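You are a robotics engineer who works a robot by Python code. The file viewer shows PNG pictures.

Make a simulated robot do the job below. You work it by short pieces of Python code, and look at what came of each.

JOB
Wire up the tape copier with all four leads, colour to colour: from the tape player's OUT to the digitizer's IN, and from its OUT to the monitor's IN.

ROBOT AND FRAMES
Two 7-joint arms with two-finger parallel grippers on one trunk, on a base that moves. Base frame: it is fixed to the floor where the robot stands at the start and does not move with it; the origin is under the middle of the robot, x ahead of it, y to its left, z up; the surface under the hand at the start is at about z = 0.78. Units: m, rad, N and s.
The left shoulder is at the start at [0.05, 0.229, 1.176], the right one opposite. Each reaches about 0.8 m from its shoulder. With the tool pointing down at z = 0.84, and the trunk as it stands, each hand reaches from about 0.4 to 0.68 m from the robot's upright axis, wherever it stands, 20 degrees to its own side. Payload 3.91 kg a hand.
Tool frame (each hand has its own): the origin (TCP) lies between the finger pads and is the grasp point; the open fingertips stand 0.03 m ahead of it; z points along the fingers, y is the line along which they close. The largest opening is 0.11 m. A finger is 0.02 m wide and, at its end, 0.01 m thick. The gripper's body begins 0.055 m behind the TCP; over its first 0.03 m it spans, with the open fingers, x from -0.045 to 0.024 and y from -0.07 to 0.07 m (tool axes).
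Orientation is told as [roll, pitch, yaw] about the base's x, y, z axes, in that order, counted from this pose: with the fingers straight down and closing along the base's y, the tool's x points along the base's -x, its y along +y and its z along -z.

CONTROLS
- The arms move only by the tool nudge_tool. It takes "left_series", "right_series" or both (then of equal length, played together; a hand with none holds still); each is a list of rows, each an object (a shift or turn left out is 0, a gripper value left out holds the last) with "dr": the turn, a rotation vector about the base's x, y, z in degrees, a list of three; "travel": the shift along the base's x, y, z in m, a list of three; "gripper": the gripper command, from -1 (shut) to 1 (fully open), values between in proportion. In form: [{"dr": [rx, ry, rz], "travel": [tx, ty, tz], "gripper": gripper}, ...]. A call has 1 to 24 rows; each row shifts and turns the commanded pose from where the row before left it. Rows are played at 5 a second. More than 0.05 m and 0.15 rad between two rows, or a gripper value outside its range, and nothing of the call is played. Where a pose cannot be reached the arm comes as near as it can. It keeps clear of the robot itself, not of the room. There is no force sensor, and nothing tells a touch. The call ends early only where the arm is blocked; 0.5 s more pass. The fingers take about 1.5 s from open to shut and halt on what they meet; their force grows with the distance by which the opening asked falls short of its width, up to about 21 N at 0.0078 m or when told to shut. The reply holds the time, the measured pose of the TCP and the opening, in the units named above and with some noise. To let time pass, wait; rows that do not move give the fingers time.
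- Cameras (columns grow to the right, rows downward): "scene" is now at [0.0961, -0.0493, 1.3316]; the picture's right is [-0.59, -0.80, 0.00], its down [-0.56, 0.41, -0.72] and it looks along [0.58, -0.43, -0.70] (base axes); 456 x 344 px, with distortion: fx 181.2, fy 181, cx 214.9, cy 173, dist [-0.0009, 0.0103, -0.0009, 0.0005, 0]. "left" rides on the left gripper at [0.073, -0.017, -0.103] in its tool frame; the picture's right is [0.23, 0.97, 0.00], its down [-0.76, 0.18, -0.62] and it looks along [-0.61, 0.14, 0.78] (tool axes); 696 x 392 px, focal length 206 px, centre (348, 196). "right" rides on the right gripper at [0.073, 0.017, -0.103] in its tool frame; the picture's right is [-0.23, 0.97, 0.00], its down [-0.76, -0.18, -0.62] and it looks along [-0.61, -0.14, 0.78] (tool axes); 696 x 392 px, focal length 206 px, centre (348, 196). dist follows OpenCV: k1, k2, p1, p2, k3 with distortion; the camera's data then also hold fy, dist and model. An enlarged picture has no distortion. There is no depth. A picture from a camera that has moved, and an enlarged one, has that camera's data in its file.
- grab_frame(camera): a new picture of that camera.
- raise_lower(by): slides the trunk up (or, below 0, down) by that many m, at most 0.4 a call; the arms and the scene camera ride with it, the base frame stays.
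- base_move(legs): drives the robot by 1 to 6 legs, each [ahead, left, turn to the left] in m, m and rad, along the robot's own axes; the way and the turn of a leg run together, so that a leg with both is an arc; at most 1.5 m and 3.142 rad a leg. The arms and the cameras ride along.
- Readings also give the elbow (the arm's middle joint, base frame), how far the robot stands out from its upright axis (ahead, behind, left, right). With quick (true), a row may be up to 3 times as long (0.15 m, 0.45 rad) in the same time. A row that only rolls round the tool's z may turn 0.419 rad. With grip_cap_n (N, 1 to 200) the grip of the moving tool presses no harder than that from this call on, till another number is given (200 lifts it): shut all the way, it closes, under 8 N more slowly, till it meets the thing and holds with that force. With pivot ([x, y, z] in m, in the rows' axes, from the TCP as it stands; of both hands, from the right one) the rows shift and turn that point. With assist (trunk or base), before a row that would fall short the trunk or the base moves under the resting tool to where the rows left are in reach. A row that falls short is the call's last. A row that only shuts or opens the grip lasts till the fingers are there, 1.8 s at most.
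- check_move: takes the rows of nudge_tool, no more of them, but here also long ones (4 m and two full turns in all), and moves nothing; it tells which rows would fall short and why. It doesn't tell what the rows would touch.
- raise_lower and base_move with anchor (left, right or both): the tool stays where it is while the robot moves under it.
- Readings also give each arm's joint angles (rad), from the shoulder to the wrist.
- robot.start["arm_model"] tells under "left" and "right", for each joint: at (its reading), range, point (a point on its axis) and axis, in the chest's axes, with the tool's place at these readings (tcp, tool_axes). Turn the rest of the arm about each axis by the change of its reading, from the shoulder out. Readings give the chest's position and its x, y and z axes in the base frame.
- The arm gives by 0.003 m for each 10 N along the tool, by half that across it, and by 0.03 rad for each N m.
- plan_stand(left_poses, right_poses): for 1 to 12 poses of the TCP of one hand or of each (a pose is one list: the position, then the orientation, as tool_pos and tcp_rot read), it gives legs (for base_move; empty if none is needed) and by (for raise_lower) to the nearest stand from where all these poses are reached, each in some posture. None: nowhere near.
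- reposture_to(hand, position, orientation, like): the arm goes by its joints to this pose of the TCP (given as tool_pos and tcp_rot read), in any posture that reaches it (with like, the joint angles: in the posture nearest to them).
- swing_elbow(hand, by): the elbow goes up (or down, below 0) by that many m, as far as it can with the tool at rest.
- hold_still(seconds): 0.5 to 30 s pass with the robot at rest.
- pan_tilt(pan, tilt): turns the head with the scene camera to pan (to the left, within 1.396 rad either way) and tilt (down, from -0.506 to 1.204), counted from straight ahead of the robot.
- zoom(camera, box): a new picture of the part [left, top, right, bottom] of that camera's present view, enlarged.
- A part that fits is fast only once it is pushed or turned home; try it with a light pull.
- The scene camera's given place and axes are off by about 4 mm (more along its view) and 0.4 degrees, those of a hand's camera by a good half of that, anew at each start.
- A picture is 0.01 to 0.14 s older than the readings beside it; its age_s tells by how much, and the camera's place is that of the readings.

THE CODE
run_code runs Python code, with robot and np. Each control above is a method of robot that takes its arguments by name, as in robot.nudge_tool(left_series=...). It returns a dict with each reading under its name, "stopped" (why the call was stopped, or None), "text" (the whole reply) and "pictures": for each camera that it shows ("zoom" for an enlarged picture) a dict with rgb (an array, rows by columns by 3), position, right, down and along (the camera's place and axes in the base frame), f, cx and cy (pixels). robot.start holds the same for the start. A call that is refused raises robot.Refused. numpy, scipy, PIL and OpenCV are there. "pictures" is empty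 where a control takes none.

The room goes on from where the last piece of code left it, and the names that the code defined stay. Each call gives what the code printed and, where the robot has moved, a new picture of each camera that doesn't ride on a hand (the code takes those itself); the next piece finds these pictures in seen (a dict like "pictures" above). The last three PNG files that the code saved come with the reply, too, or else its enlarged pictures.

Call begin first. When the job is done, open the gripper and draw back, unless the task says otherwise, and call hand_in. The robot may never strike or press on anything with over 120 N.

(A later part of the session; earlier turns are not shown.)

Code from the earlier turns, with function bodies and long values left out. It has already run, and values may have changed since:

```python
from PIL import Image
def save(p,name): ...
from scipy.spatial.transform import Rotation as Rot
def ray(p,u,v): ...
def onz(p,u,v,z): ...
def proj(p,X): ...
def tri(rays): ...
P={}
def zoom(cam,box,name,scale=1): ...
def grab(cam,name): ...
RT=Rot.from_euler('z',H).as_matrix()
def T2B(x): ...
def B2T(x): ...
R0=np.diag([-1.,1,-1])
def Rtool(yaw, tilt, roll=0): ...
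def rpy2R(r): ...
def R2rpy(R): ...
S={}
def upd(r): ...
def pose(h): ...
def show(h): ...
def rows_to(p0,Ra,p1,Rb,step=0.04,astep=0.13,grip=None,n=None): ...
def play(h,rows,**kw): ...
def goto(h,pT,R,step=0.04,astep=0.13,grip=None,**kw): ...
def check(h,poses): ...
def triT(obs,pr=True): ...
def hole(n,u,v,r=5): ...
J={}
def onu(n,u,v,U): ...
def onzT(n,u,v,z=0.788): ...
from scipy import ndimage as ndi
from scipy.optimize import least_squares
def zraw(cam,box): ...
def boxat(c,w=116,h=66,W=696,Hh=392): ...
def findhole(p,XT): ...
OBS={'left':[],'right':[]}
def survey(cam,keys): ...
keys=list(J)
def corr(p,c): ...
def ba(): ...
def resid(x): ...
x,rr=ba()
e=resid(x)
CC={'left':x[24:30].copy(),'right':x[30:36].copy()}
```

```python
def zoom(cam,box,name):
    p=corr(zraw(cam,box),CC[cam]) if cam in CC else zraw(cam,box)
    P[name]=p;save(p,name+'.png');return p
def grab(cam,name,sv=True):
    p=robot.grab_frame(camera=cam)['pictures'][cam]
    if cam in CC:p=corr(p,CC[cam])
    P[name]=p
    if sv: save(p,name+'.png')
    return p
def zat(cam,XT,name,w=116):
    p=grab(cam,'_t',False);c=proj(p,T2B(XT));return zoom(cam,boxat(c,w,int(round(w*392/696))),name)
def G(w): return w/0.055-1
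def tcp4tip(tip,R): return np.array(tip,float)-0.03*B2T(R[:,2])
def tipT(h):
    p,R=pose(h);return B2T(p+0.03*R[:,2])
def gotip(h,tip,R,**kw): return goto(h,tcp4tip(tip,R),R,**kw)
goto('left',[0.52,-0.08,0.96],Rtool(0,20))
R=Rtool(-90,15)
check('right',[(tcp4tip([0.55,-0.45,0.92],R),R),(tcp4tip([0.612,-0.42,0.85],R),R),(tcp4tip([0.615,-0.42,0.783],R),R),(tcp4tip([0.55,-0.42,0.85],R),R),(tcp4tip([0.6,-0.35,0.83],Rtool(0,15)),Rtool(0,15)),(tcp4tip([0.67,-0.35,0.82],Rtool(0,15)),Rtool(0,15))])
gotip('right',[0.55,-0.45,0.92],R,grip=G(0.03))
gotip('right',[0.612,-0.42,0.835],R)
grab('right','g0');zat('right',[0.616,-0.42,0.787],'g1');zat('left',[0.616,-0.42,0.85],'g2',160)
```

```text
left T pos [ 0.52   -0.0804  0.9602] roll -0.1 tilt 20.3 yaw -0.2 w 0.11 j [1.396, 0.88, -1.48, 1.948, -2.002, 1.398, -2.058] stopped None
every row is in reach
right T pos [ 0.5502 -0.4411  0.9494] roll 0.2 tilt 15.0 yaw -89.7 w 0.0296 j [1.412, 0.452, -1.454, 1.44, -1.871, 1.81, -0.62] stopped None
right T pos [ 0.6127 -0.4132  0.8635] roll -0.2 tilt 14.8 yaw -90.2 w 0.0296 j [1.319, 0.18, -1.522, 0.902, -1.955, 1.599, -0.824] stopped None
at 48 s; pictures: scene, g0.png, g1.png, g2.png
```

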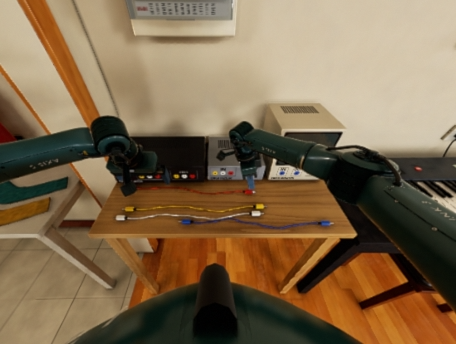

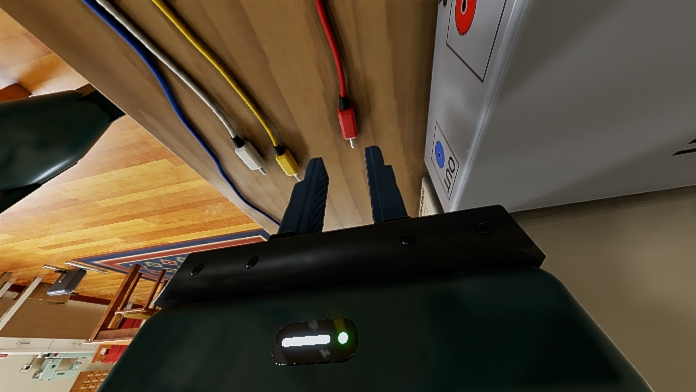

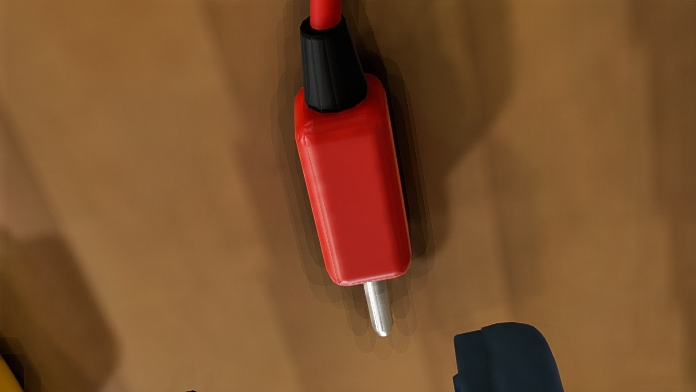

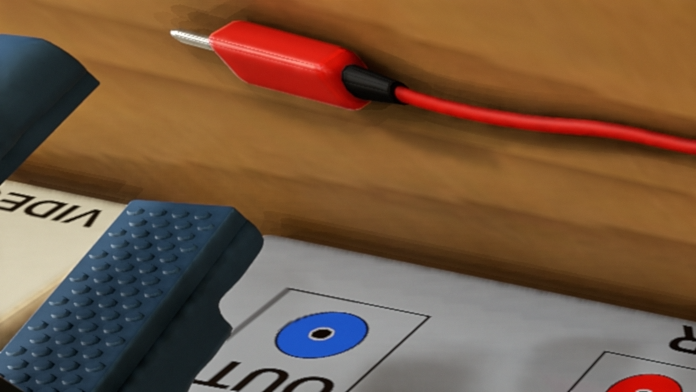

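```python
from PIL import ImageDraw
tp=triT([('g1',383,333),('g2',171,35)]);re_=triT([('g1',324,25),('g2',399,93)])
print(np.linalg.norm(tp-re_))
def drawline(d,p,A,B,col):
    a=proj(p,T2B(A));b=proj(p,T2B(B));d.line([tuple(a),tuple(b)],fill=col,width=1)
def drawbox(d,p,c,ax,hs,col):
    import itertools
    for i in range(3):
        o=[j for j in range(3) if j!=i]
        for s1,s2 in itertools.product([-1,1],[-1,1]):
            b=c+s1*hs[o[0]]*ax[o[0]]+s2*hs[o[1]]*ax[o[1]]
            drawline(d,p,b-hs[i]*ax[i],b+hs[i]*ax[i],col)
PL=dict(pin=0.012,body=0.028,hw=0.008,rel=0.010)
def overlay(n,tip=None,f=None,hand=None,pts=(),out=None):
    p=P[n];im=Image.fromarray(np.asarray(p['rgb']).astype(np.uint8));d=ImageDraw.Draw(im)
    if tip is not None:
        f=f/np.linalg.norm(f);l=np.cross([0,0,1],f);l/=np.linalg.norm(l);up=np.cross(f,l)
        drawbox(d,p,tip-f*(PL['pin']+PL['body']/2),[f,l,up],[PL['body']/2,PL['hw'],PL['hw']],(0,255,0))
        drawline(d,p,tip,tip-f*(PL['pin']+PL['body']+PL['rel']),(0,255,255))
    if hand:
        q,R=pose(hand);q=B2T(q);A=(RT.T@R).T;w=S[hand+'_width']
        for s in(-1,1): drawbox(d,p,q+0.015*A[2]+s*(w/2+0.005)*A[1],A,[0.01,0.005,0.015],(255,255,0))
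    for X in pts:
        c=proj(p,T2B(X));d.line([c[0]-6,c[1],c[0]+6,c[1]],fill=(255,0,255));d.line([c[0],c[1]-6,c[0],c[1]+6],fill=(255,0,255))
    im.save((out or n+'_o')+'.png')
zoom('right',[285,120,415,193],'g3')
overlay('g1',tp,tp-re_,'right');overlay('g2',tp,tp-re_,'right',[J['dB']]);overlay('g3',tp,tp-re_,'right')
```

```text
[ 0.6157 -0.4467  0.7846] [1. 1.]
[ 0.6187 -0.3957  0.7832] [1. 1.]
0.05116735339690346
at 48 s; pictures: g1_o.png, g2_o.png, g3_o.png
```

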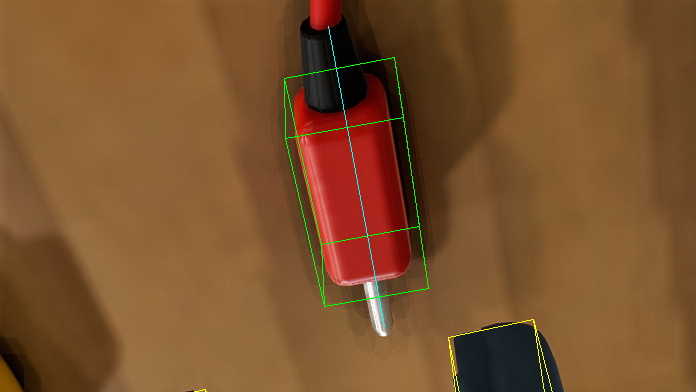

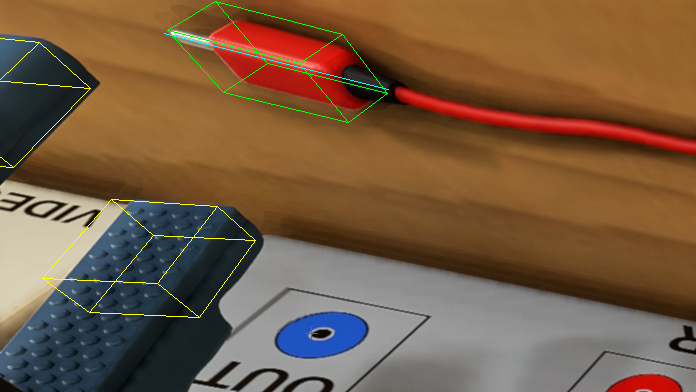

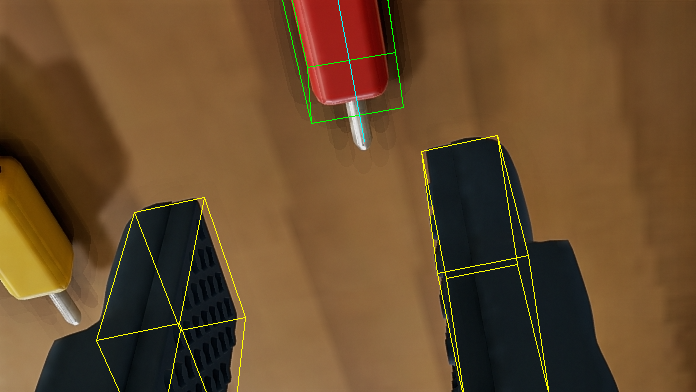

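```python
PL.update(pin=0.014,body=0.026,hw=0.007,rel=0.011)
q,R=pose('right')
for uv in [(189,254),(502,205),(155,303),(545,260)]:
    o,d=ray(P['g0'],*uv);o=R.T@(o-q);d=R.T@d;print(o+d*(0.024-o[0])/d[0])
def fine(h,tip,R,n=2,tol=0.0006):
    for i in range(n):
        if np.linalg.norm(tipT(h)-tip)<tol: break
        p0,Ra=pose(h);play(h,rows_to(p0,Ra,T2B(tcp4tip(tip,R)),R,0.02))
    print('tip',tipT(h),'err mm',np.round((tipT(h)-tip)*1000,1))
tp=onzT('g1',383,333,0.785);re_=onzT('g1',324,25,0.785);f=(tp-re_)/np.linalg.norm(tp-re_);print(tp,re_,np.degrees(np.arctan2(f[1],f[0])))
c=tp-0.0285*f
R=Rtool(-92.5,12,2)
gotip('right',[c[0],c[1],0.81],R,grip=G(0.026),step=0.02)
gotip('right',[c[0],c[1],0.795],R,step=0.01)
print(tipT('right'))
grab('right','g0');zoom('right',[285,110,415,183],'g1');zat('left',[0.64,-0.41,0.83],'g2',200)
```

```text
[ 0.024  -0.0554 -0.0561]
[ 0.024   0.0549 -0.0563]
[ 0.024  -0.0551 -0.0742]
[ 0.024   0.0538 -0.0754]
[ 0.6152 -0.4476  0.785 ] [ 0.6183 -0.3956  0.785 ] -93.37521497593501
right T pos [ 0.6151 -0.4111  0.8398] roll 2.1 tilt 12.3 yaw -92.4 w 0.0258 j [1.279, 0.187, -1.518, 0.89, -1.972, 1.511, -0.791] stopped None
right T pos [ 0.6172 -0.4122  0.8239] roll 2.1 tilt 11.6 yaw -92.4 w 0.0258 j [1.255, 0.178, -1.524, 0.855, -1.976, 1.475, -0.808] stopped None
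[ 0.6181 -0.4182  0.7945]
at 49 s; pictures: scene, g0.png, g1.png, g2.png
```

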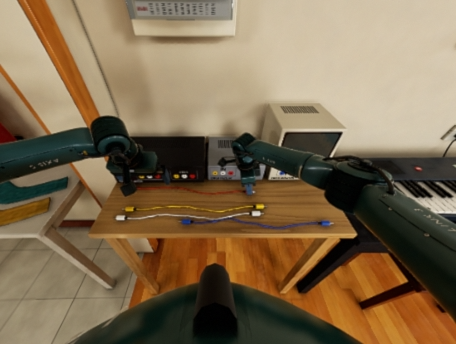

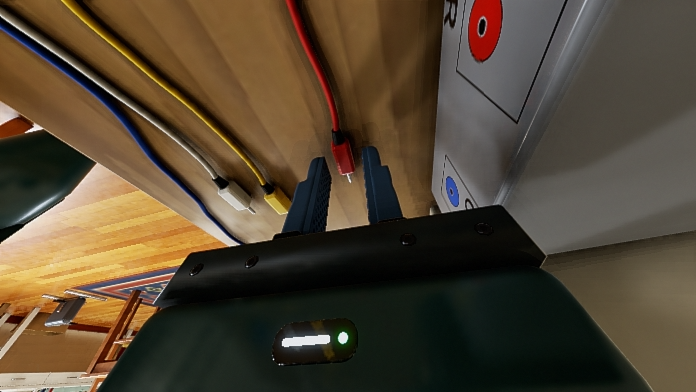

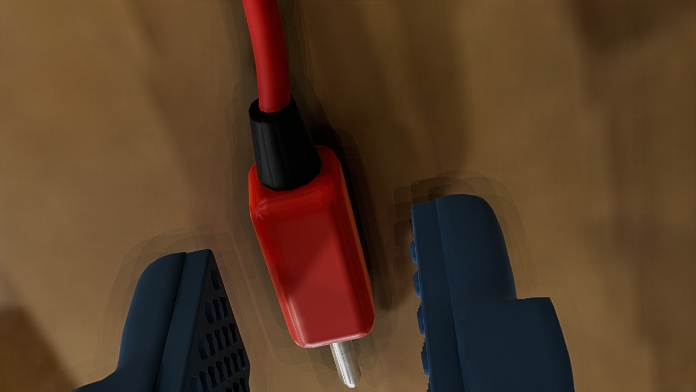

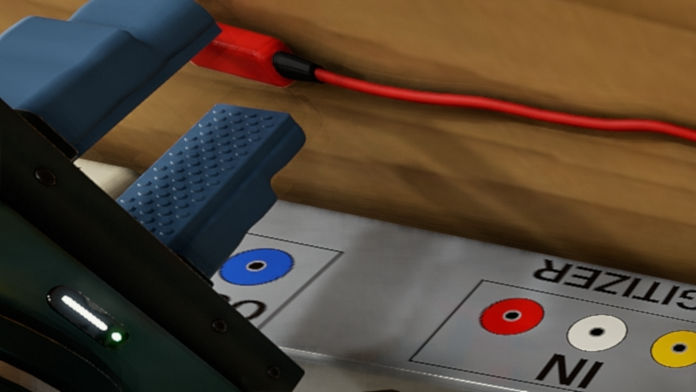

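```python
R=Rtool(-93,12,1)
gotip('right',[c[0],c[1],0.782],R,step=0.007)
print(tipT('right'))
fine('right',np.array([c[0],c[1],0.782]),R,tol=0.001)
r=play('right',[dict(gripper=-1)]);show('right');print(tipT('right'))
zoom('right',[285,120,415,193],'g1')
t=tipT('right')
gotip('right',[t[0]-0.005,t[1],0.83],R,step=0.015)
zoom('right',[285,120,415,193],'g3');zat('left',tipT('right'),'g2',160)
```

```text
right T pos [ 0.6167 -0.4155  0.8116] roll 1.0 tilt 11.9 yaw -92.9 w 0.0258 j [1.239, 0.152, -1.527, 0.792, -1.972, 1.463, -0.829] stopped None
[ 0.6169 -0.4217  0.7822]
tip [ 0.6177 -0.4192  0.7818] err mm [ 0.8  0.  -0.2]
right T pos [ 0.6179 -0.4109  0.8105] roll 0.9 tilt 12.6 yaw -93.0 w 0.0118 j [1.241, 0.127, -1.532, 0.763, -1.974, 1.468, -0.834] stopped None
[ 0.618  -0.4174  0.7812]
right T pos [ 0.6126 -0.4115  0.8605] roll 0.9 tilt 12.0 yaw -93.0 w 0.0118 j [1.311, 0.206, -1.508, 0.93, -1.941, 1.566, -0.775] stopped None
at 53 s; pictures: scene, g1.png, g3.png, g2.png
```

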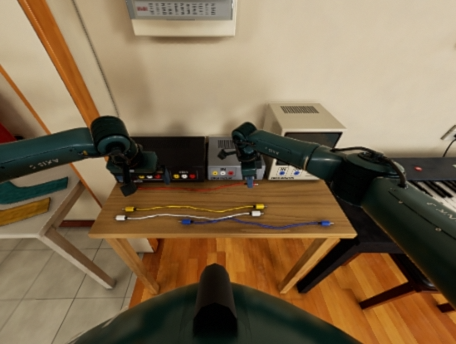

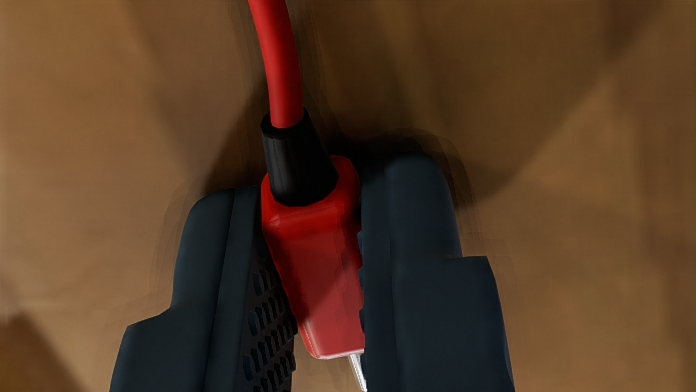

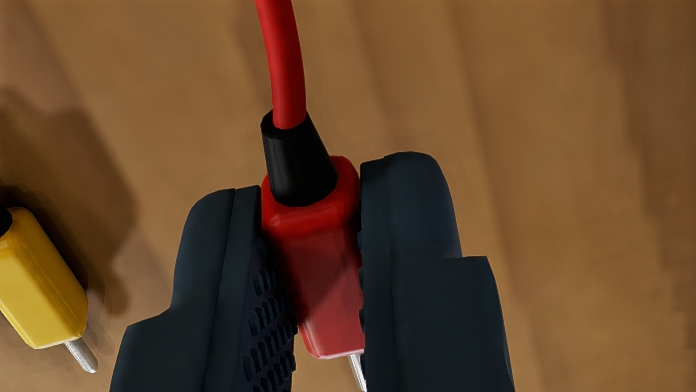

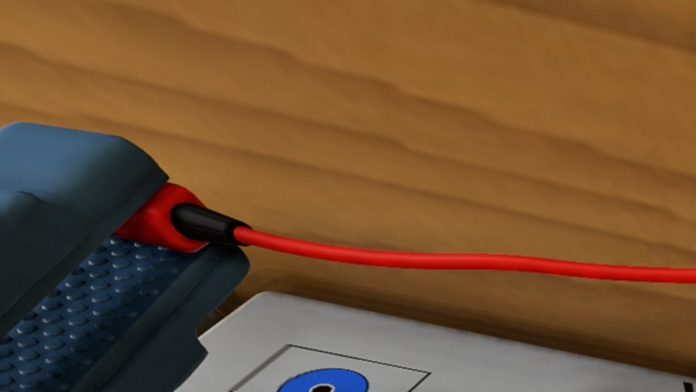

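```python
gotip('right',[0.57,-0.42,0.88],Rtool(-98,12),step=0.02)
gotip('right',[0.45,-0.50,0.88],Rtool(-108,12),step=0.02)
grab('left','g0');zoom('scene',[100,150,340,250],'g1')
```

```text
right T pos [ 0.5698 -0.4133  0.9105] roll 0.1 tilt 11.7 yaw -97.9 w 0.0118 j [1.356, 0.344, -1.464, 1.248, -1.88, 1.712, -0.543] stopped None
right T pos [ 0.4527 -0.4951  0.9096] roll 0.2 tilt 11.9 yaw -108.0 w 0.0118 j [1.267, 0.773, -1.435, 1.866, -1.84, 1.761, -0.178] stopped None
at 56 s; pictures: scene, g0.png, g1.png
```

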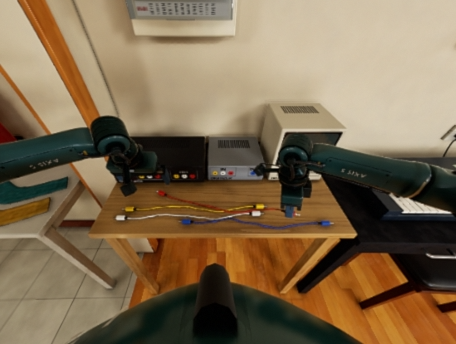

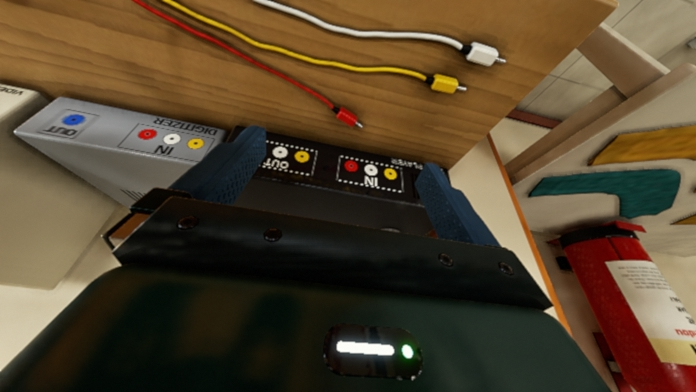

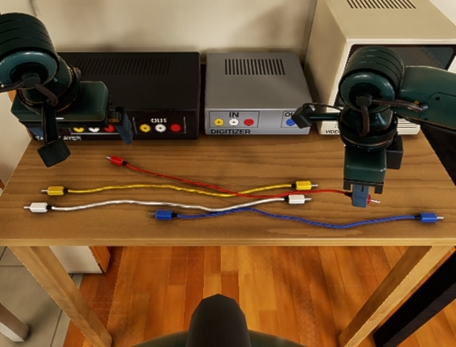

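```python
print(onzT('g0',362,127,0.785),onzT('g0',332,108,0.785))
gotip('right',[0.53,-0.44,0.88],Rtool(-60,12),step=0.025)
gotip('right',[0.62,-0.35,0.84],Rtool(0,12),step=0.025)
check('left',[(tcp4tip([0.60,-0.15,0.90],Rtool(-55,25)),Rtool(-55,25))])
grab('right','g0');zoom('scene',[100,150,340,250],'g1');grab('left','g2')
```

```text
[ 0.6205 -0.0486  0.785 ] [ 0.6006 -0.0962  0.785 ]
right T pos [ 0.527  -0.4331  0.9081] roll -0.2 tilt 12.1 yaw -60.3 w 0.0118 j [1.354, 0.538, -1.518, 1.62, -1.936, 1.637, -1.007] stopped None
right T pos [ 0.6151 -0.3514  0.8703] roll 0.3 tilt 12.0 yaw 0.2 w 0.0118 j [1.349, 0.269, -1.585, 1.162, -1.908, 1.288, -2.199] stopped None
left hand would fall short: row 1 (row 1: joint 7 at its end (1 is at the shoulder); short by 0.02 m and 0.192 rad; another posture of the arm reaches the last pose; with assist the robot looks for a place from which the rows are in reach)
at 60 s; pictures: scene, g0.png, g1.png, g2.png
```

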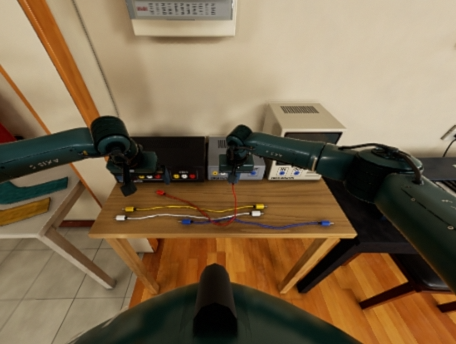

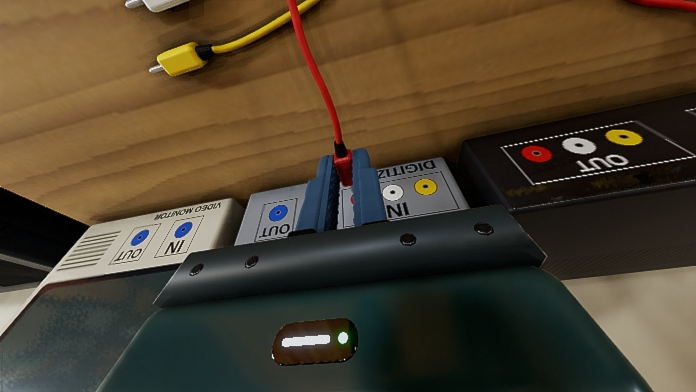

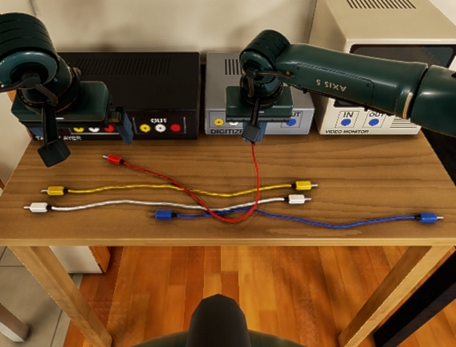

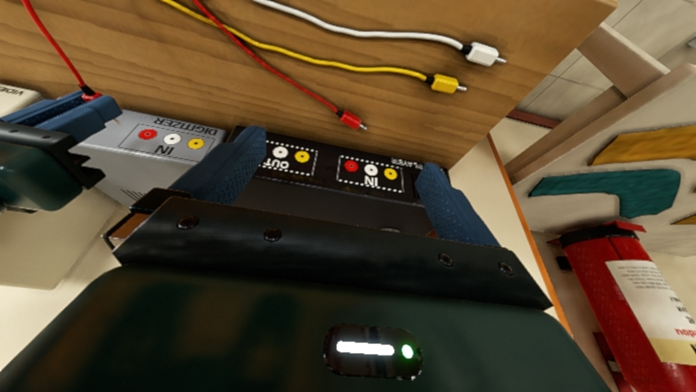

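```python
Rv=Rtool(-40,28)
check('left',[(tcp4tip([0.66,-0.20,0.905],Rv),Rv)])
gotip('left',[0.66,-0.20,0.905],Rv,grip=G(0.03))
j=J['dR'];R=Rtool(0,12)
gotip('right',[j[0]-0.0285-0.010,j[1],j[2]-0.003],R,step=0.015)
for i in range(3):
    upd(robot.hold_still(seconds=0.5));print(tipT('right'),S['right_tcp_rot'])
grab('left','g0');zat('left',j-[0.015,0,0],'g1');zat('right',j-[0.02,0,0],'g2')
```

```text
every row is in reach
left T pos [ 0.6485 -0.1894  0.9308] roll -0.1 tilt 28.1 yaw -40.3 w 0.03 j [1.381, 0.48, -1.487, 1.293, -1.789, 1.035, -3.018] stopped None
right T pos [ 0.6387 -0.3493  0.8485] roll -0.1 tilt 12.0 yaw 0.1 w 0.0118 j [1.323, 0.182, -1.588, 0.969, -1.901, 1.241, -2.297] stopped None
[ 0.6447 -0.3497  0.8193] [-0.002, -0.212, -0.258]
[ 0.6448 -0.3498  0.8194] [-0.002, -0.212, -0.258]
[ 0.6448 -0.3498  0.8194] [-0.002, -0.212, -0.258]
at 64 s; pictures: scene, g0.png, g1.png, g2.png
```

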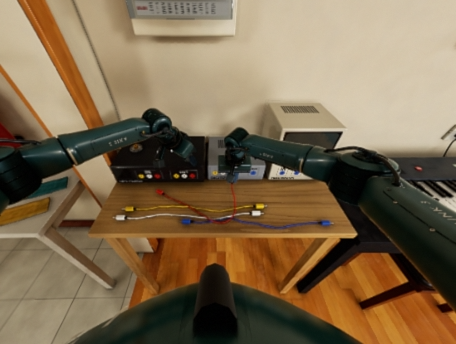

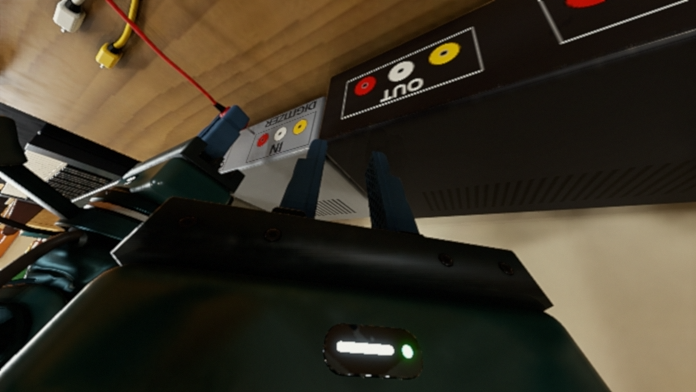

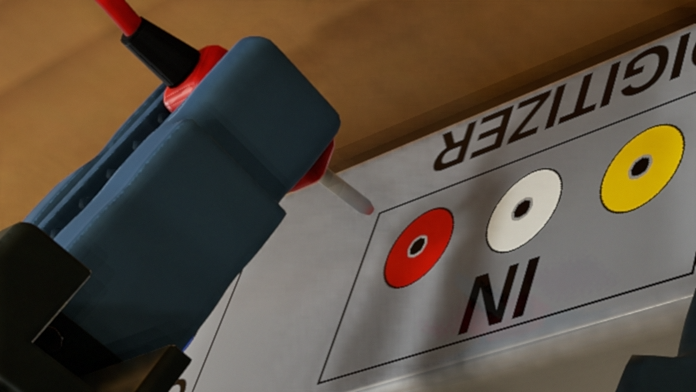

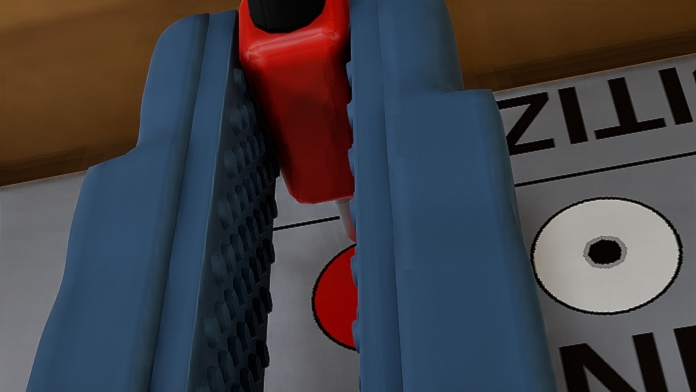

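```python
def anchor(n,ks):
    """shift the camera so that the seen holes ks match J; returns shift (T frame)"""
    p=P[n];A=np.eye(3)*0.02;b=np.zeros(3);cnt=[]
    for k in ks:
        f=findhole(p,J[k])
        if f is None: continue
        o,d=ray(p,*f[0]);M=np.eye(3)-np.outer(d,d);A+=M;b+=M@(T2B(J[k])-o);cnt.append(k)
    s=np.linalg.solve(A,b);print(n,'holes',cnt,'shift mm',np.round(B2T(s)*1000,2));return s
def midplane(h,n,uv,s_cam,s_tool):
    q,R=pose(h);o,d=ray(P[n],*uv);o=o+s_cam;q=q+s_tool
    t=((q-o)@R[:,1])/(d@R[:,1]);X=o+t*d
    return B2T(X),R.T@(X-q)
s1=anchor('g1',['dR','dW','dY']);s2=anchor('g2',['dW'])
a,at=midplane('right','g1',(373,211),s1,s2);b,bt=midplane('right','g1',(131,31),s1,s2);m,mt=midplane('right','g1',(327,177),s1,s2)
print('tip',a,at,'rel to hole mm',(a-J['dR'])*1000);print('rear',b,bt,'len',np.linalg.norm(a-b),'pitch',np.degrees(np.arctan2(a[2]-b[2],a[0]-b[0])));print(m)
o1,d1=ray(P['g1'],373,211);o2,d2=ray(P['g2'],357,241);X,e=tri([(o1+s1,d1),(o2+s2,d2)]);print((B2T(X)-J['dR'])*1000,e)
overlay('g2',a-B2T(s2),a-b,'right',[J['dR']-B2T(s2),J['dW']-B2T(s2)]);overlay('g1',a-B2T(s1),a-b,'right',[J['dR']-B2T(s1)])
```

```text
g1 holes ['dR', 'dW', 'dY'] shift mm [-1.37 -0.34  0.03]
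g2 holes ['dW'] shift mm [ 0.09 -0.55  0.05]
tip [ 0.6723 -0.3503  0.8219] [-0.0273  0.      0.0333] rel to hole mm [-11.0235  -1.1236  -1.2175]
rear [ 0.6204 -0.3503  0.8226] [0.0232 0.     0.0217] len 0.05184732899857781 pitch -0.7973998371764219
[ 0.661  -0.3503  0.8221]
[-10.7344  -1.4126  -1.1756] [0.00027802046339286534, 0.00027802046339267625]
at 64 s; pictures: g2_o.png, g1_o.png
```

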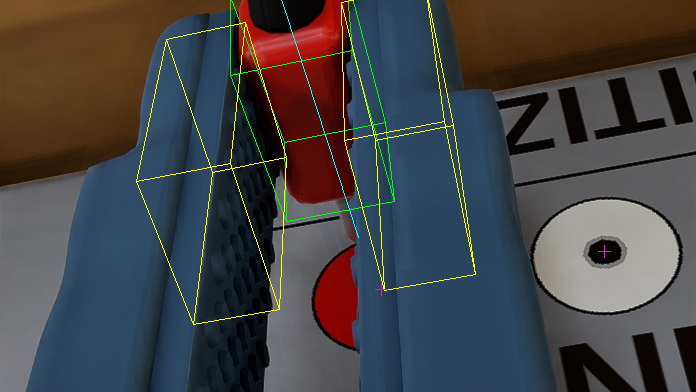

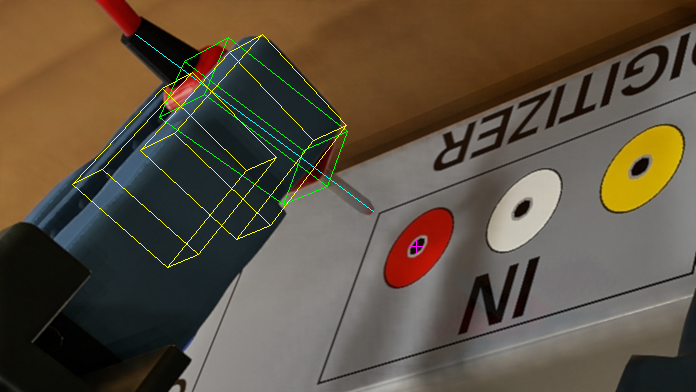

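```python
PIN={'right':at.copy()}
def pinT(h):
    q,R=pose(h);return B2T(q+R@PIN[h])
def nud(h,d,n=1,dr=None,**kw):
    row=dict(travel=(T2B(d)/n).tolist())
    if dr is not None: row['dr']=(T2B(dr)/n).tolist()
    return play(h,[dict(row) for i in range(n)],**kw)
def rel(h,k,ks,n='g2'):
    zat(h,J[k]-[0.008,0,0],n,160);s=anchor(n,ks)
    e=(pinT(h)+B2T(s)-J[k]);print('pin-hole mm',np.round(e*1000,2),'raw',np.round((pinT(h)-J[k])*1000,2));return e
nud('right',[0.0085,0.0012,0.0012],3)
e=rel('right','dR',['dW','dY'])
zat('left',j-[0.010,0,0],'g1');s1=anchor('g1',['dW','dY'])
overlay('g1',pts=[pinT('right')-B2T(s1),J['dR']-B2T(s1),J['dR']-B2T(s1)-[0.0025,0,0]])
```

```text
g2 holes ['dW', 'dY'] shift mm [-4.33 -0.58  2.98]
pin-hole mm [-7.8   0.28  2.45] raw [-3.48  0.85 -0.53]
g1 holes ['dW', 'dY'] shift mm [-1.32 -0.44 -0.06]
at 65 s; pictures: scene, g2.png, g1.png, g1_o.png
```

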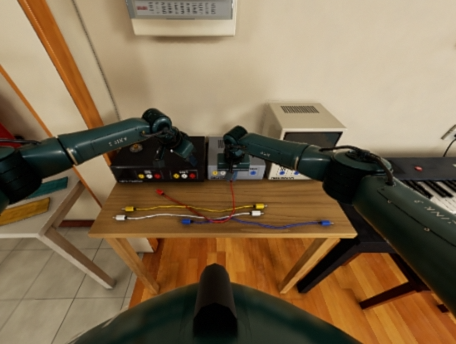

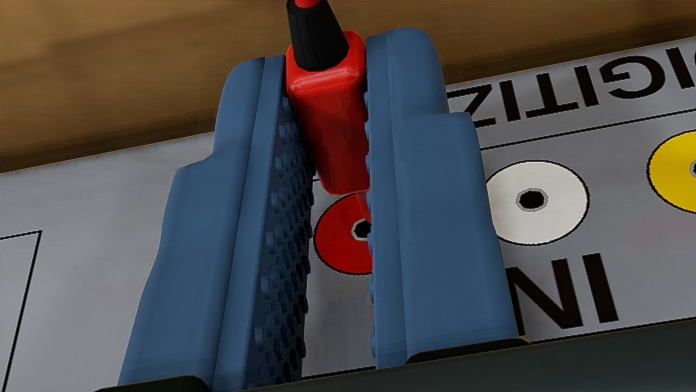

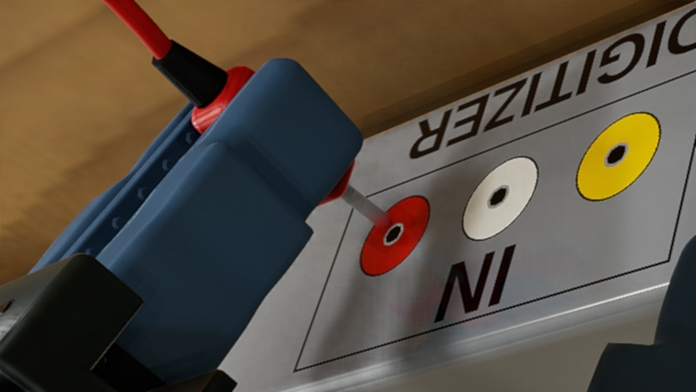

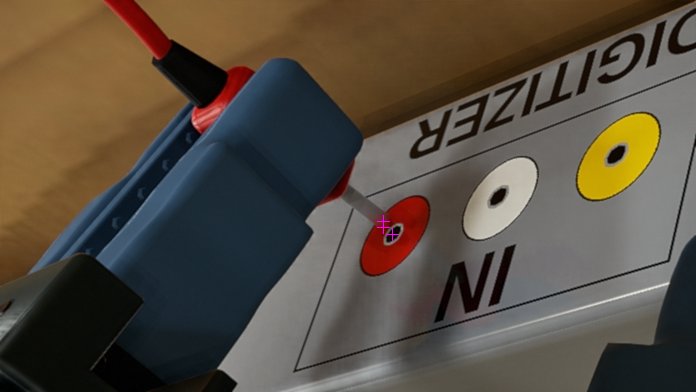

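```python
def anchor(n,ks,pr=True):
    p=P[n];A=np.eye(3)*0.15;b=np.zeros(3);cnt=[]
    for k in ks:
        f=findhole(p,J[k])
        if f is None or not(25<f[0][0]<671 and 25<f[0][1]<367) or not 0.0014<f[1]<0.003: continue
        o,d=ray(p,*f[0]);M=np.eye(3)-np.outer(d,d);A+=M;b+=M@(T2B(J[k])-o);cnt.append(k)
    s=np.linalg.solve(A,b)
    if len(cnt): s=s*(1+0.15/len(cnt))
    if pr: print(n,'holes',cnt,'shift mm',np.round(B2T(s)*1000,2))
    return s
def crop(n,c,out,k=4,marks=()):
    im=Image.fromarray(np.asarray(P[n]['rgb']).astype(np.uint8));w,h=696//k,392//k
    l,t=int(c[0]-w/2),int(c[1]-h/2);im=im.crop((l,t,l+w,t+h)).resize((w*k,h*k),Image.BICUBIC)
    d=ImageDraw.Draw(im)
    for A,B,col in marks:
        a=(proj(P[n],T2B(A))+0.5-[l,t])*k;b=(proj(P[n],T2B(B))+0.5-[l,t])*k;d.line([tuple(a),tuple(b)],fill=col)
    im.save(out+'.png');print(out,'origin',l,t,'k',k)
e=rel('right','dR',['dW'])
s1=anchor('g1',['dW','dY']);s2=anchor('g2',['dW'])
for n,s,o in(('g1',s1,'c1'),('g2',s2,'c2')):
    j0=J['dR']-B2T(s);crop(n,proj(P[n],T2B(j0-[0.005,0,0])),o,4,[(j0,j0-[0.02,0,0],(0,255,0))])
```

```text
g2 holes ['dW'] shift mm [-0.4  -0.87 -0.55]
pin-hole mm [-3.87 -0.01 -1.09] raw [-3.48  0.85 -0.53]
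g1 holes ['dW', 'dY'] shift mm [-1.2  -0.61 -0.22]
g2 holes ['dW'] shift mm [-0.4  -0.87 -0.55]
c1 origin 286 170 k 4
c2 origin 272 163 k 4
at 65 s; pictures: g2.png, c1.png, c2.png
```

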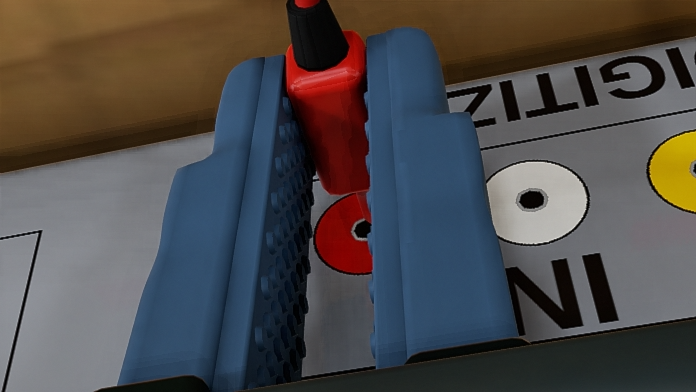

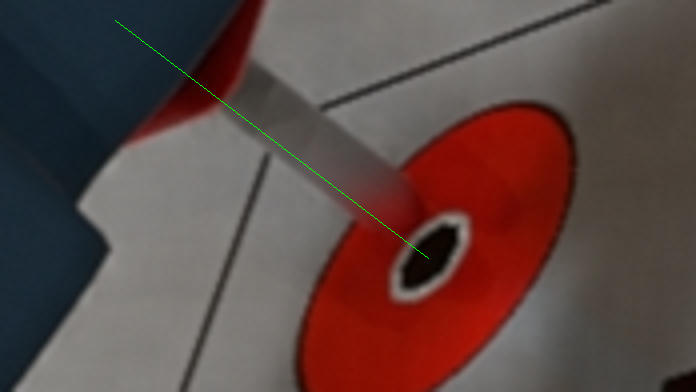

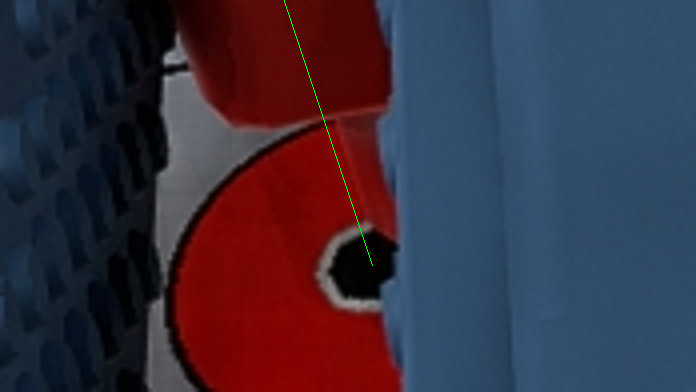

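```python
print('old',pinT('right'))
CT={}
acc={'left':[],'right':[]}
for i in range(4):
    upd(robot.hold_still(seconds=0.5));print('new',pinT('right'))
    for h in acc:
        p=grab(h,'_t',False);q,R=pose(h);A=np.array([p['right'],p['down'],p['along']]).T
        acc[h].append((R.T@(p['position']-q),Rot.from_matrix(R.T@A)))
for h in acc:
    print(h,np.array([a[0] for a in acc[h]]))
    CT[h]=(np.mean([a[0] for a in acc[h]],0),Rot.concatenate([a[1] for a in acc[h]]).mean().as_matrix())
def toolfrom(h,p):
    A=np.array([p['right'],p['down'],p['along']]).T;R=A@CT[h][1].T
    return p['position']-R@CT[h][0],R
e=rel('right','dR',['dW'])
q,R=toolfrom('right',P['g2']);pin=B2T(q+R@PIN['right']);print(pin)
s2=anchor('g2',['dW']);j0=J['dR']-B2T(s2)
crop('g2',proj(P['g2'],T2B(j0-[0.005,0,0])),'c2',4,[(j0,j0-[0.02,0,0],(0,255,0)),(pin,pin-[0.014,0,0],(0,255,255)),(pin-[0,0.0016,0],pin-[0.014,0.0016,0],(255,255,0))])
```

```text
old [ 0.6798 -0.3483  0.8226]
new [ 0.68   -0.3485  0.8225]
new [ 0.68   -0.3485  0.8226]
new [ 0.68   -0.3485  0.8225]
new [ 0.68   -0.3485  0.8225]
left [[ 0.0691 -0.0151 -0.1004]
 [ 0.0691 -0.0151 -0.1004]
 [ 0.0691 -0.0151 -0.1004]
 [ 0.0691 -0.0151 -0.1004]]
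right [[ 0.074   0.0208 -0.1035]
 [ 0.0742  0.0209 -0.1035]
 [ 0.0741  0.0208 -0.1035]
 [ 0.0741  0.0208 -0.1035]]
g2 holes ['dW'] shift mm [-0.39 -0.84 -0.54]
pin-hole mm [-3.69 -0.16 -1.11] raw [-3.3   0.68 -0.57]
[ 0.68   -0.3485  0.8226]
g2 holes ['dW'] shift mm [-0.39 -0.84 -0.54]
c2 origin 273 163 k 4
at 67 s; pictures: scene, g2.png, c2.png
```

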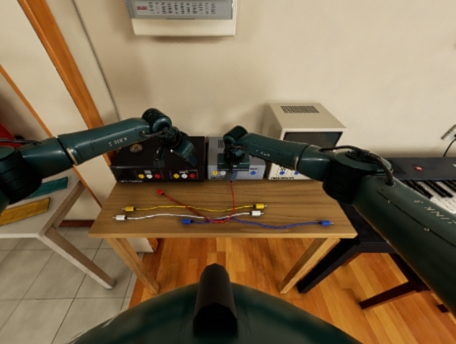

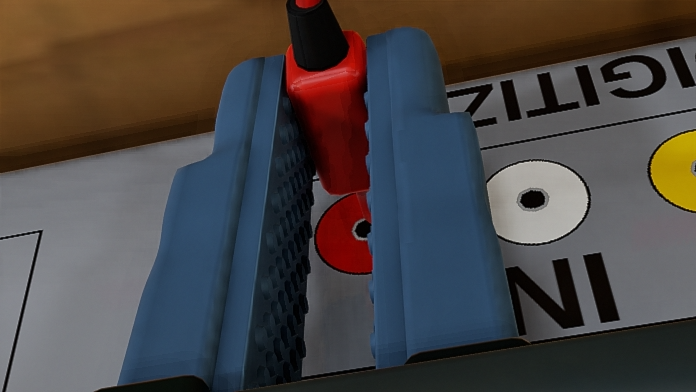

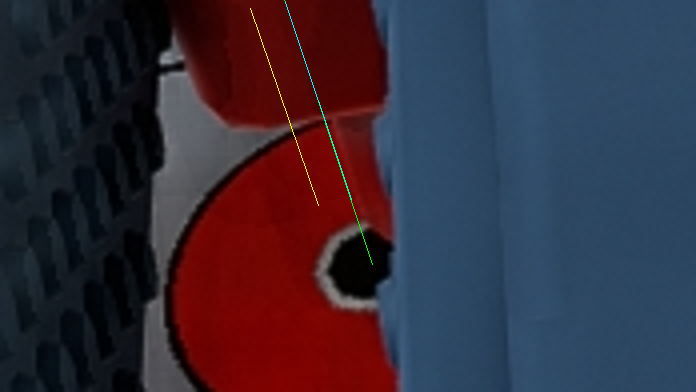

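```python
def step(h,k,d,n=1):
    a=pinT(h);nud(h,d,n);upd(robot.hold_still(seconds=0.5));b=pinT(h)
    print('cmd',np.round(np.array(d)*1000,1),'moved',np.round((b-a)*1000,1),'pin-hole',np.round((b-J[k])*1000,1),'rot',S[h+'_tcp_rot'])
step('right','dR',[0.0015,0.0001,0.0011])
step('right','dR',[0.003,0,0],2)
step('right','dR',[0.003,0,0],2)
e=rel('right','dR',['dW']);zat('left',j-[0.010,0,0],'g1');s1=anchor('g1',['dW','dY'])
```

```text
cmd [1.5 0.1 1.1] moved [ 1.2 -0.9  2.2] pin-hole [-2.1 -0.2  1.6] rot [-0.003, -0.212, -0.26]
cmd [3. 0. 0.] moved [ 2.9  0.7 -1.2] pin-hole [0.8 0.4 0.4] rot [-0.004, -0.205, -0.26]
cmd [3. 0. 0.] moved [ 3.  -0.5 -1.7] pin-hole [ 3.8 -0.  -1.3] rot [-0.009, -0.204, -0.263]
g2 holes ['dW'] shift mm [ 0.19 -1.18  0.08]
pin-hole mm [ 4.03 -1.22 -1.25] raw [ 3.84 -0.04 -1.33]
g1 holes ['dW', 'dY'] shift mm [-1.2  -0.67 -0.16]
at 70 s; pictures: scene, g2.png, g1.png
```

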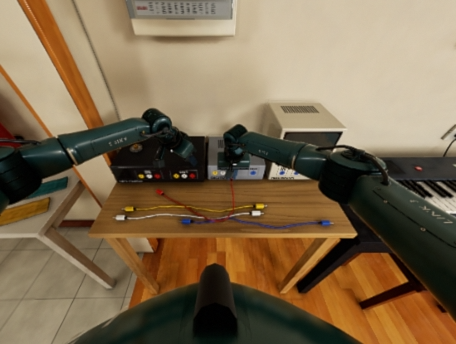

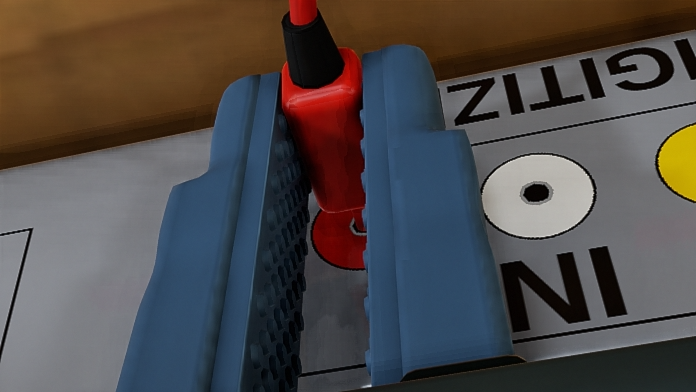

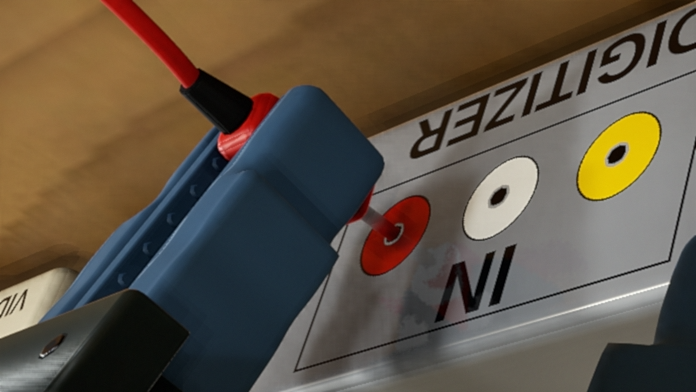

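```python
step('right','dR',[0.004,0.0008,0.0008],2)
step('right','dR',[0.003,0,0],2)
step('right','dR',[0.003,0,0],2)
e=rel('right','dR',['dW']);zat('left',j-[0.010,0,0],'g1');s1=anchor('g1',['dW','dY'])
```

```text
cmd [4.  0.8 0.8] moved [ 2.4 -0.   1.1] pin-hole [ 6.3 -0.1 -0.2] rot [-0.008, -0.201, -0.263]
cmd [3. 0. 0.] moved [ 2.3 -0.1 -0.5] pin-hole [ 8.6 -0.2 -0.7] rot [-0.008, -0.199, -0.263]
cmd [3. 0. 0.] moved [ 0.7 -0.7 -0.6] pin-hole [ 9.3 -0.8 -1.3] rot [-0.011, -0.196, -0.262]
g2 holes ['dW'] shift mm [ 0.47 -0.23  0.46]
pin-hole mm [ 9.77 -1.07 -0.84] raw [ 9.31 -0.84 -1.3 ]
g1 holes ['dW', 'dY'] shift mm [-2.48 -1.66 -0.27]
at 74 s; pictures: scene, g2.png, g1.png
```

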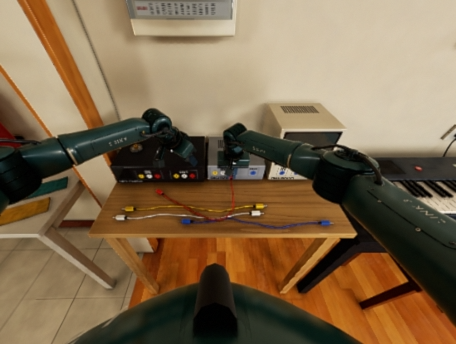

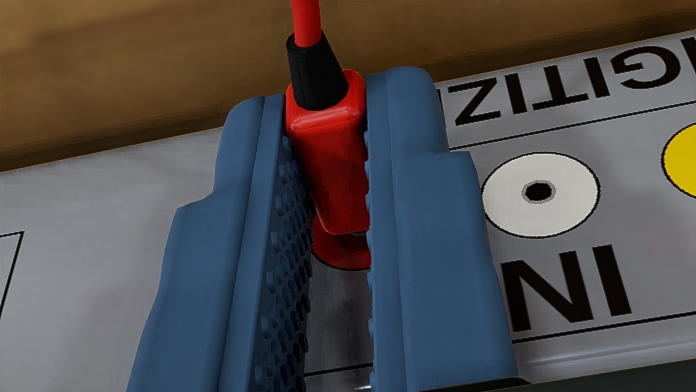

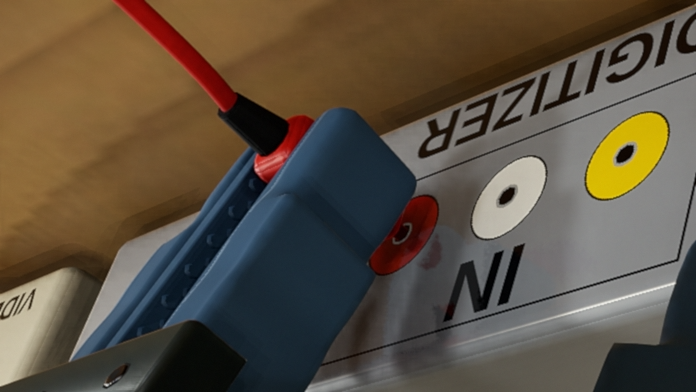

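```python
def step(h,k,d,n=1,dr=None):
    a=pinT(h);q,R=pose(h)
    kw={} if dr is None else dict(pivot=(R@PIN[h]).tolist())
    nud(h,d,n,dr,**kw);upd(robot.hold_still(seconds=0.5));b=pinT(h)
    q,R=pose(h);e=Rot.from_matrix(RT.T@R@R0.T).as_euler('xyz',degrees=True)
    print('cmd',np.round(np.array(d)*1000,1),'moved',np.round((b-a)*1000,1),'pin-hole',np.round((b-J[k])*1000,1),'roll %.1f tilt %.1f yaw %.1f'%(e[0],-e[1],e[2]),'chest',S['chest position'])
step('right','dR',[0.0,0.001,0.0009],2,dr=[0,-1.0,0])
e=rel('right','dR',['dW'])
step('right','dR',[0.0015,0.0,0.0],2)
e=rel('right','dR',['dW']);zat('left',j-[0.010,0,0],'g1');s1=anchor('g1',['dW','dY'])
```

```text
cmd [0.  1.  0.9] moved [ 0.1  0.1 -0. ] pin-hole [ 9.4 -0.8 -1.3] roll -0.5 tilt 12.0 yaw -0.2 chest [-0.0442, -0.2829, 1.1697]
g2 holes ['dW'] shift mm [-0.45 -0.21 -0.51]
pin-hole mm [ 8.92 -1.   -1.84] raw [ 9.37 -0.79 -1.33]
cmd [1.5 0.  0. ] moved [ 2.9 -0.8  1.1] pin-hole [12.3 -1.6 -0.2] roll -0.3 tilt 12.2 yaw -0.3 chest [-0.044, -0.2829, 1.1697]
g2 holes ['dW'] shift mm [ 0.45 -0.28  0.44]
pin-hole mm [12.7  -1.84  0.21] raw [12.25 -1.56 -0.23]
g1 holes ['dW', 'dY'] shift mm [-2.51 -1.64 -0.29]
at 76 s; pictures: scene, g2.png, g1.png
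```

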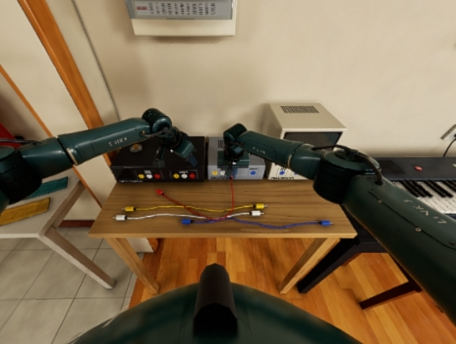

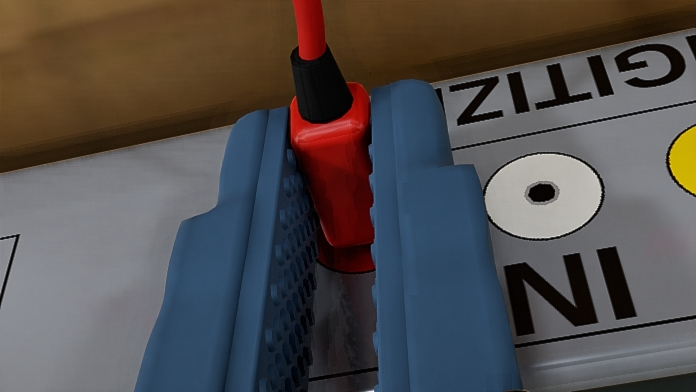

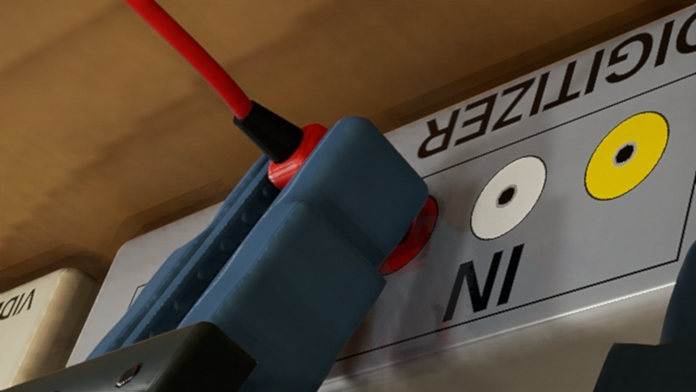

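```python
step('right','dR',[0.0015,0.0005,0.0],2)
e=rel('right','dR',['dW'])
step('right','dR',[0.001,0.0,0.0],2)
e=rel('right','dR',['dW']);zat('left',j-[0.010,0,0],'g1');s1=anchor('g1',['dW','dY'])
```

```text
cmd [1.5 0.5 0. ] moved [1.7 0.8 0.4] pin-hole [13.9 -0.8  0.2] roll -0.6 tilt 12.0 yaw -0.2 chest [-0.0443, -0.283, 1.1697]
g2 holes ['dW'] shift mm [-0.76  0.02 -0.79]
pin-hole mm [13.15 -0.73 -0.62] raw [13.91 -0.75  0.17]
cmd [1. 0. 0.] moved [-0.5  1.2  0.1] pin-hole [13.4  0.5  0.3] roll -0.5 tilt 11.9 yaw -0.1 chest [-0.044, -0.2829, 1.1697]
g2 holes ['dW'] shift mm [-0.55 -1.46 -0.73]
pin-hole mm [12.89 -0.98 -0.43] raw [13.45  0.48  0.3 ]
g1 holes ['dW', 'dY'] shift mm [-3.33 -2.49 -0.12]
at 79 s; pictures: scene, g2.png, g1.png
```

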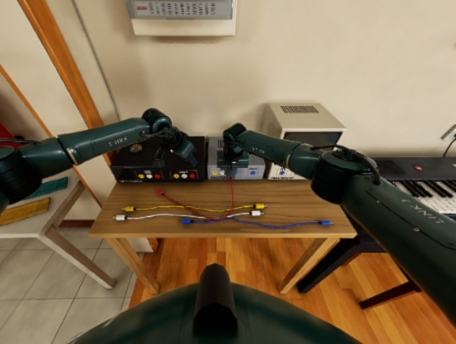

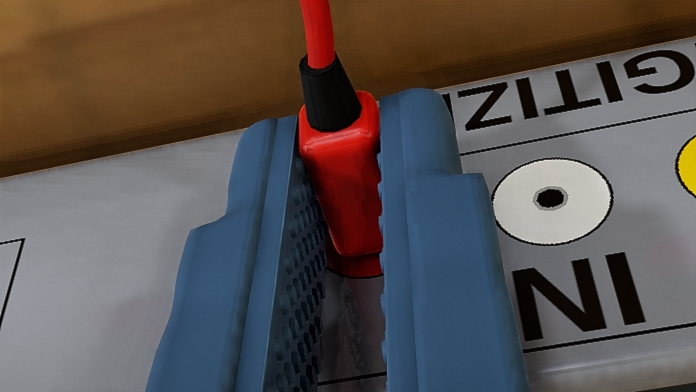

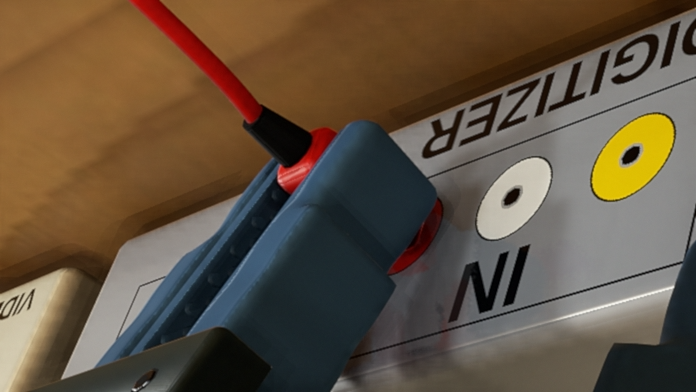

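```python
for i in range(3):
    step('right','dR',[-0.0015,0.0,0.0],2)
    e=rel('right','dR',['dW']);zat('left',j-[0.010,0,0],'g1');s1=anchor('g1',['dW','dY'])
```

```text
cmd [-1.5  0.   0. ] moved [0.1 0.1 0.1] pin-hole [13.5  0.6  0.4] roll -0.3 tilt 12.3 yaw -0.1 chest [-0.0429, -0.2816, 1.1703]
g2 holes ['dW'] shift mm [ 0.17 -1.95 -0.03]
pin-hole mm [13.71 -1.39  0.41] raw [13.54  0.56  0.44]
g1 holes ['dW', 'dY'] shift mm [-3.04 -2.58  0.29]
cmd [-1.5  0.   0. ] moved [-0. -0.  0.] pin-hole [13.5  0.5  0.4] roll -0.3 tilt 12.5 yaw -0.1 chest [-0.0426, -0.2816, 1.1703]
g2 holes ['dW'] shift mm [-0.22 -1.05 -0.34]
pin-hole mm [13.3  -0.52  0.09] raw [13.52  0.53  0.44]
g1 holes ['dW', 'dY'] shift mm [-3.   -2.57  0.31]
cmd [-1.5  0.   0. ] moved [ 0.  -0.1  0.1] pin-hole [13.5  0.5  0.5] roll -0.2 tilt 12.8 yaw 0.1 chest [-0.0429, -0.2818, 1.17]
g2 holes ['dW'] shift mm [-0.44  0.3  -0.43]
pin-hole mm [13.1   0.76  0.11] raw [13.54  0.46  0.54]
g1 holes ['dW', 'dY'] shift mm [-2.37 -2.35  0.56]
at 82 s; pictures: scene, g2.png, g1.png
```

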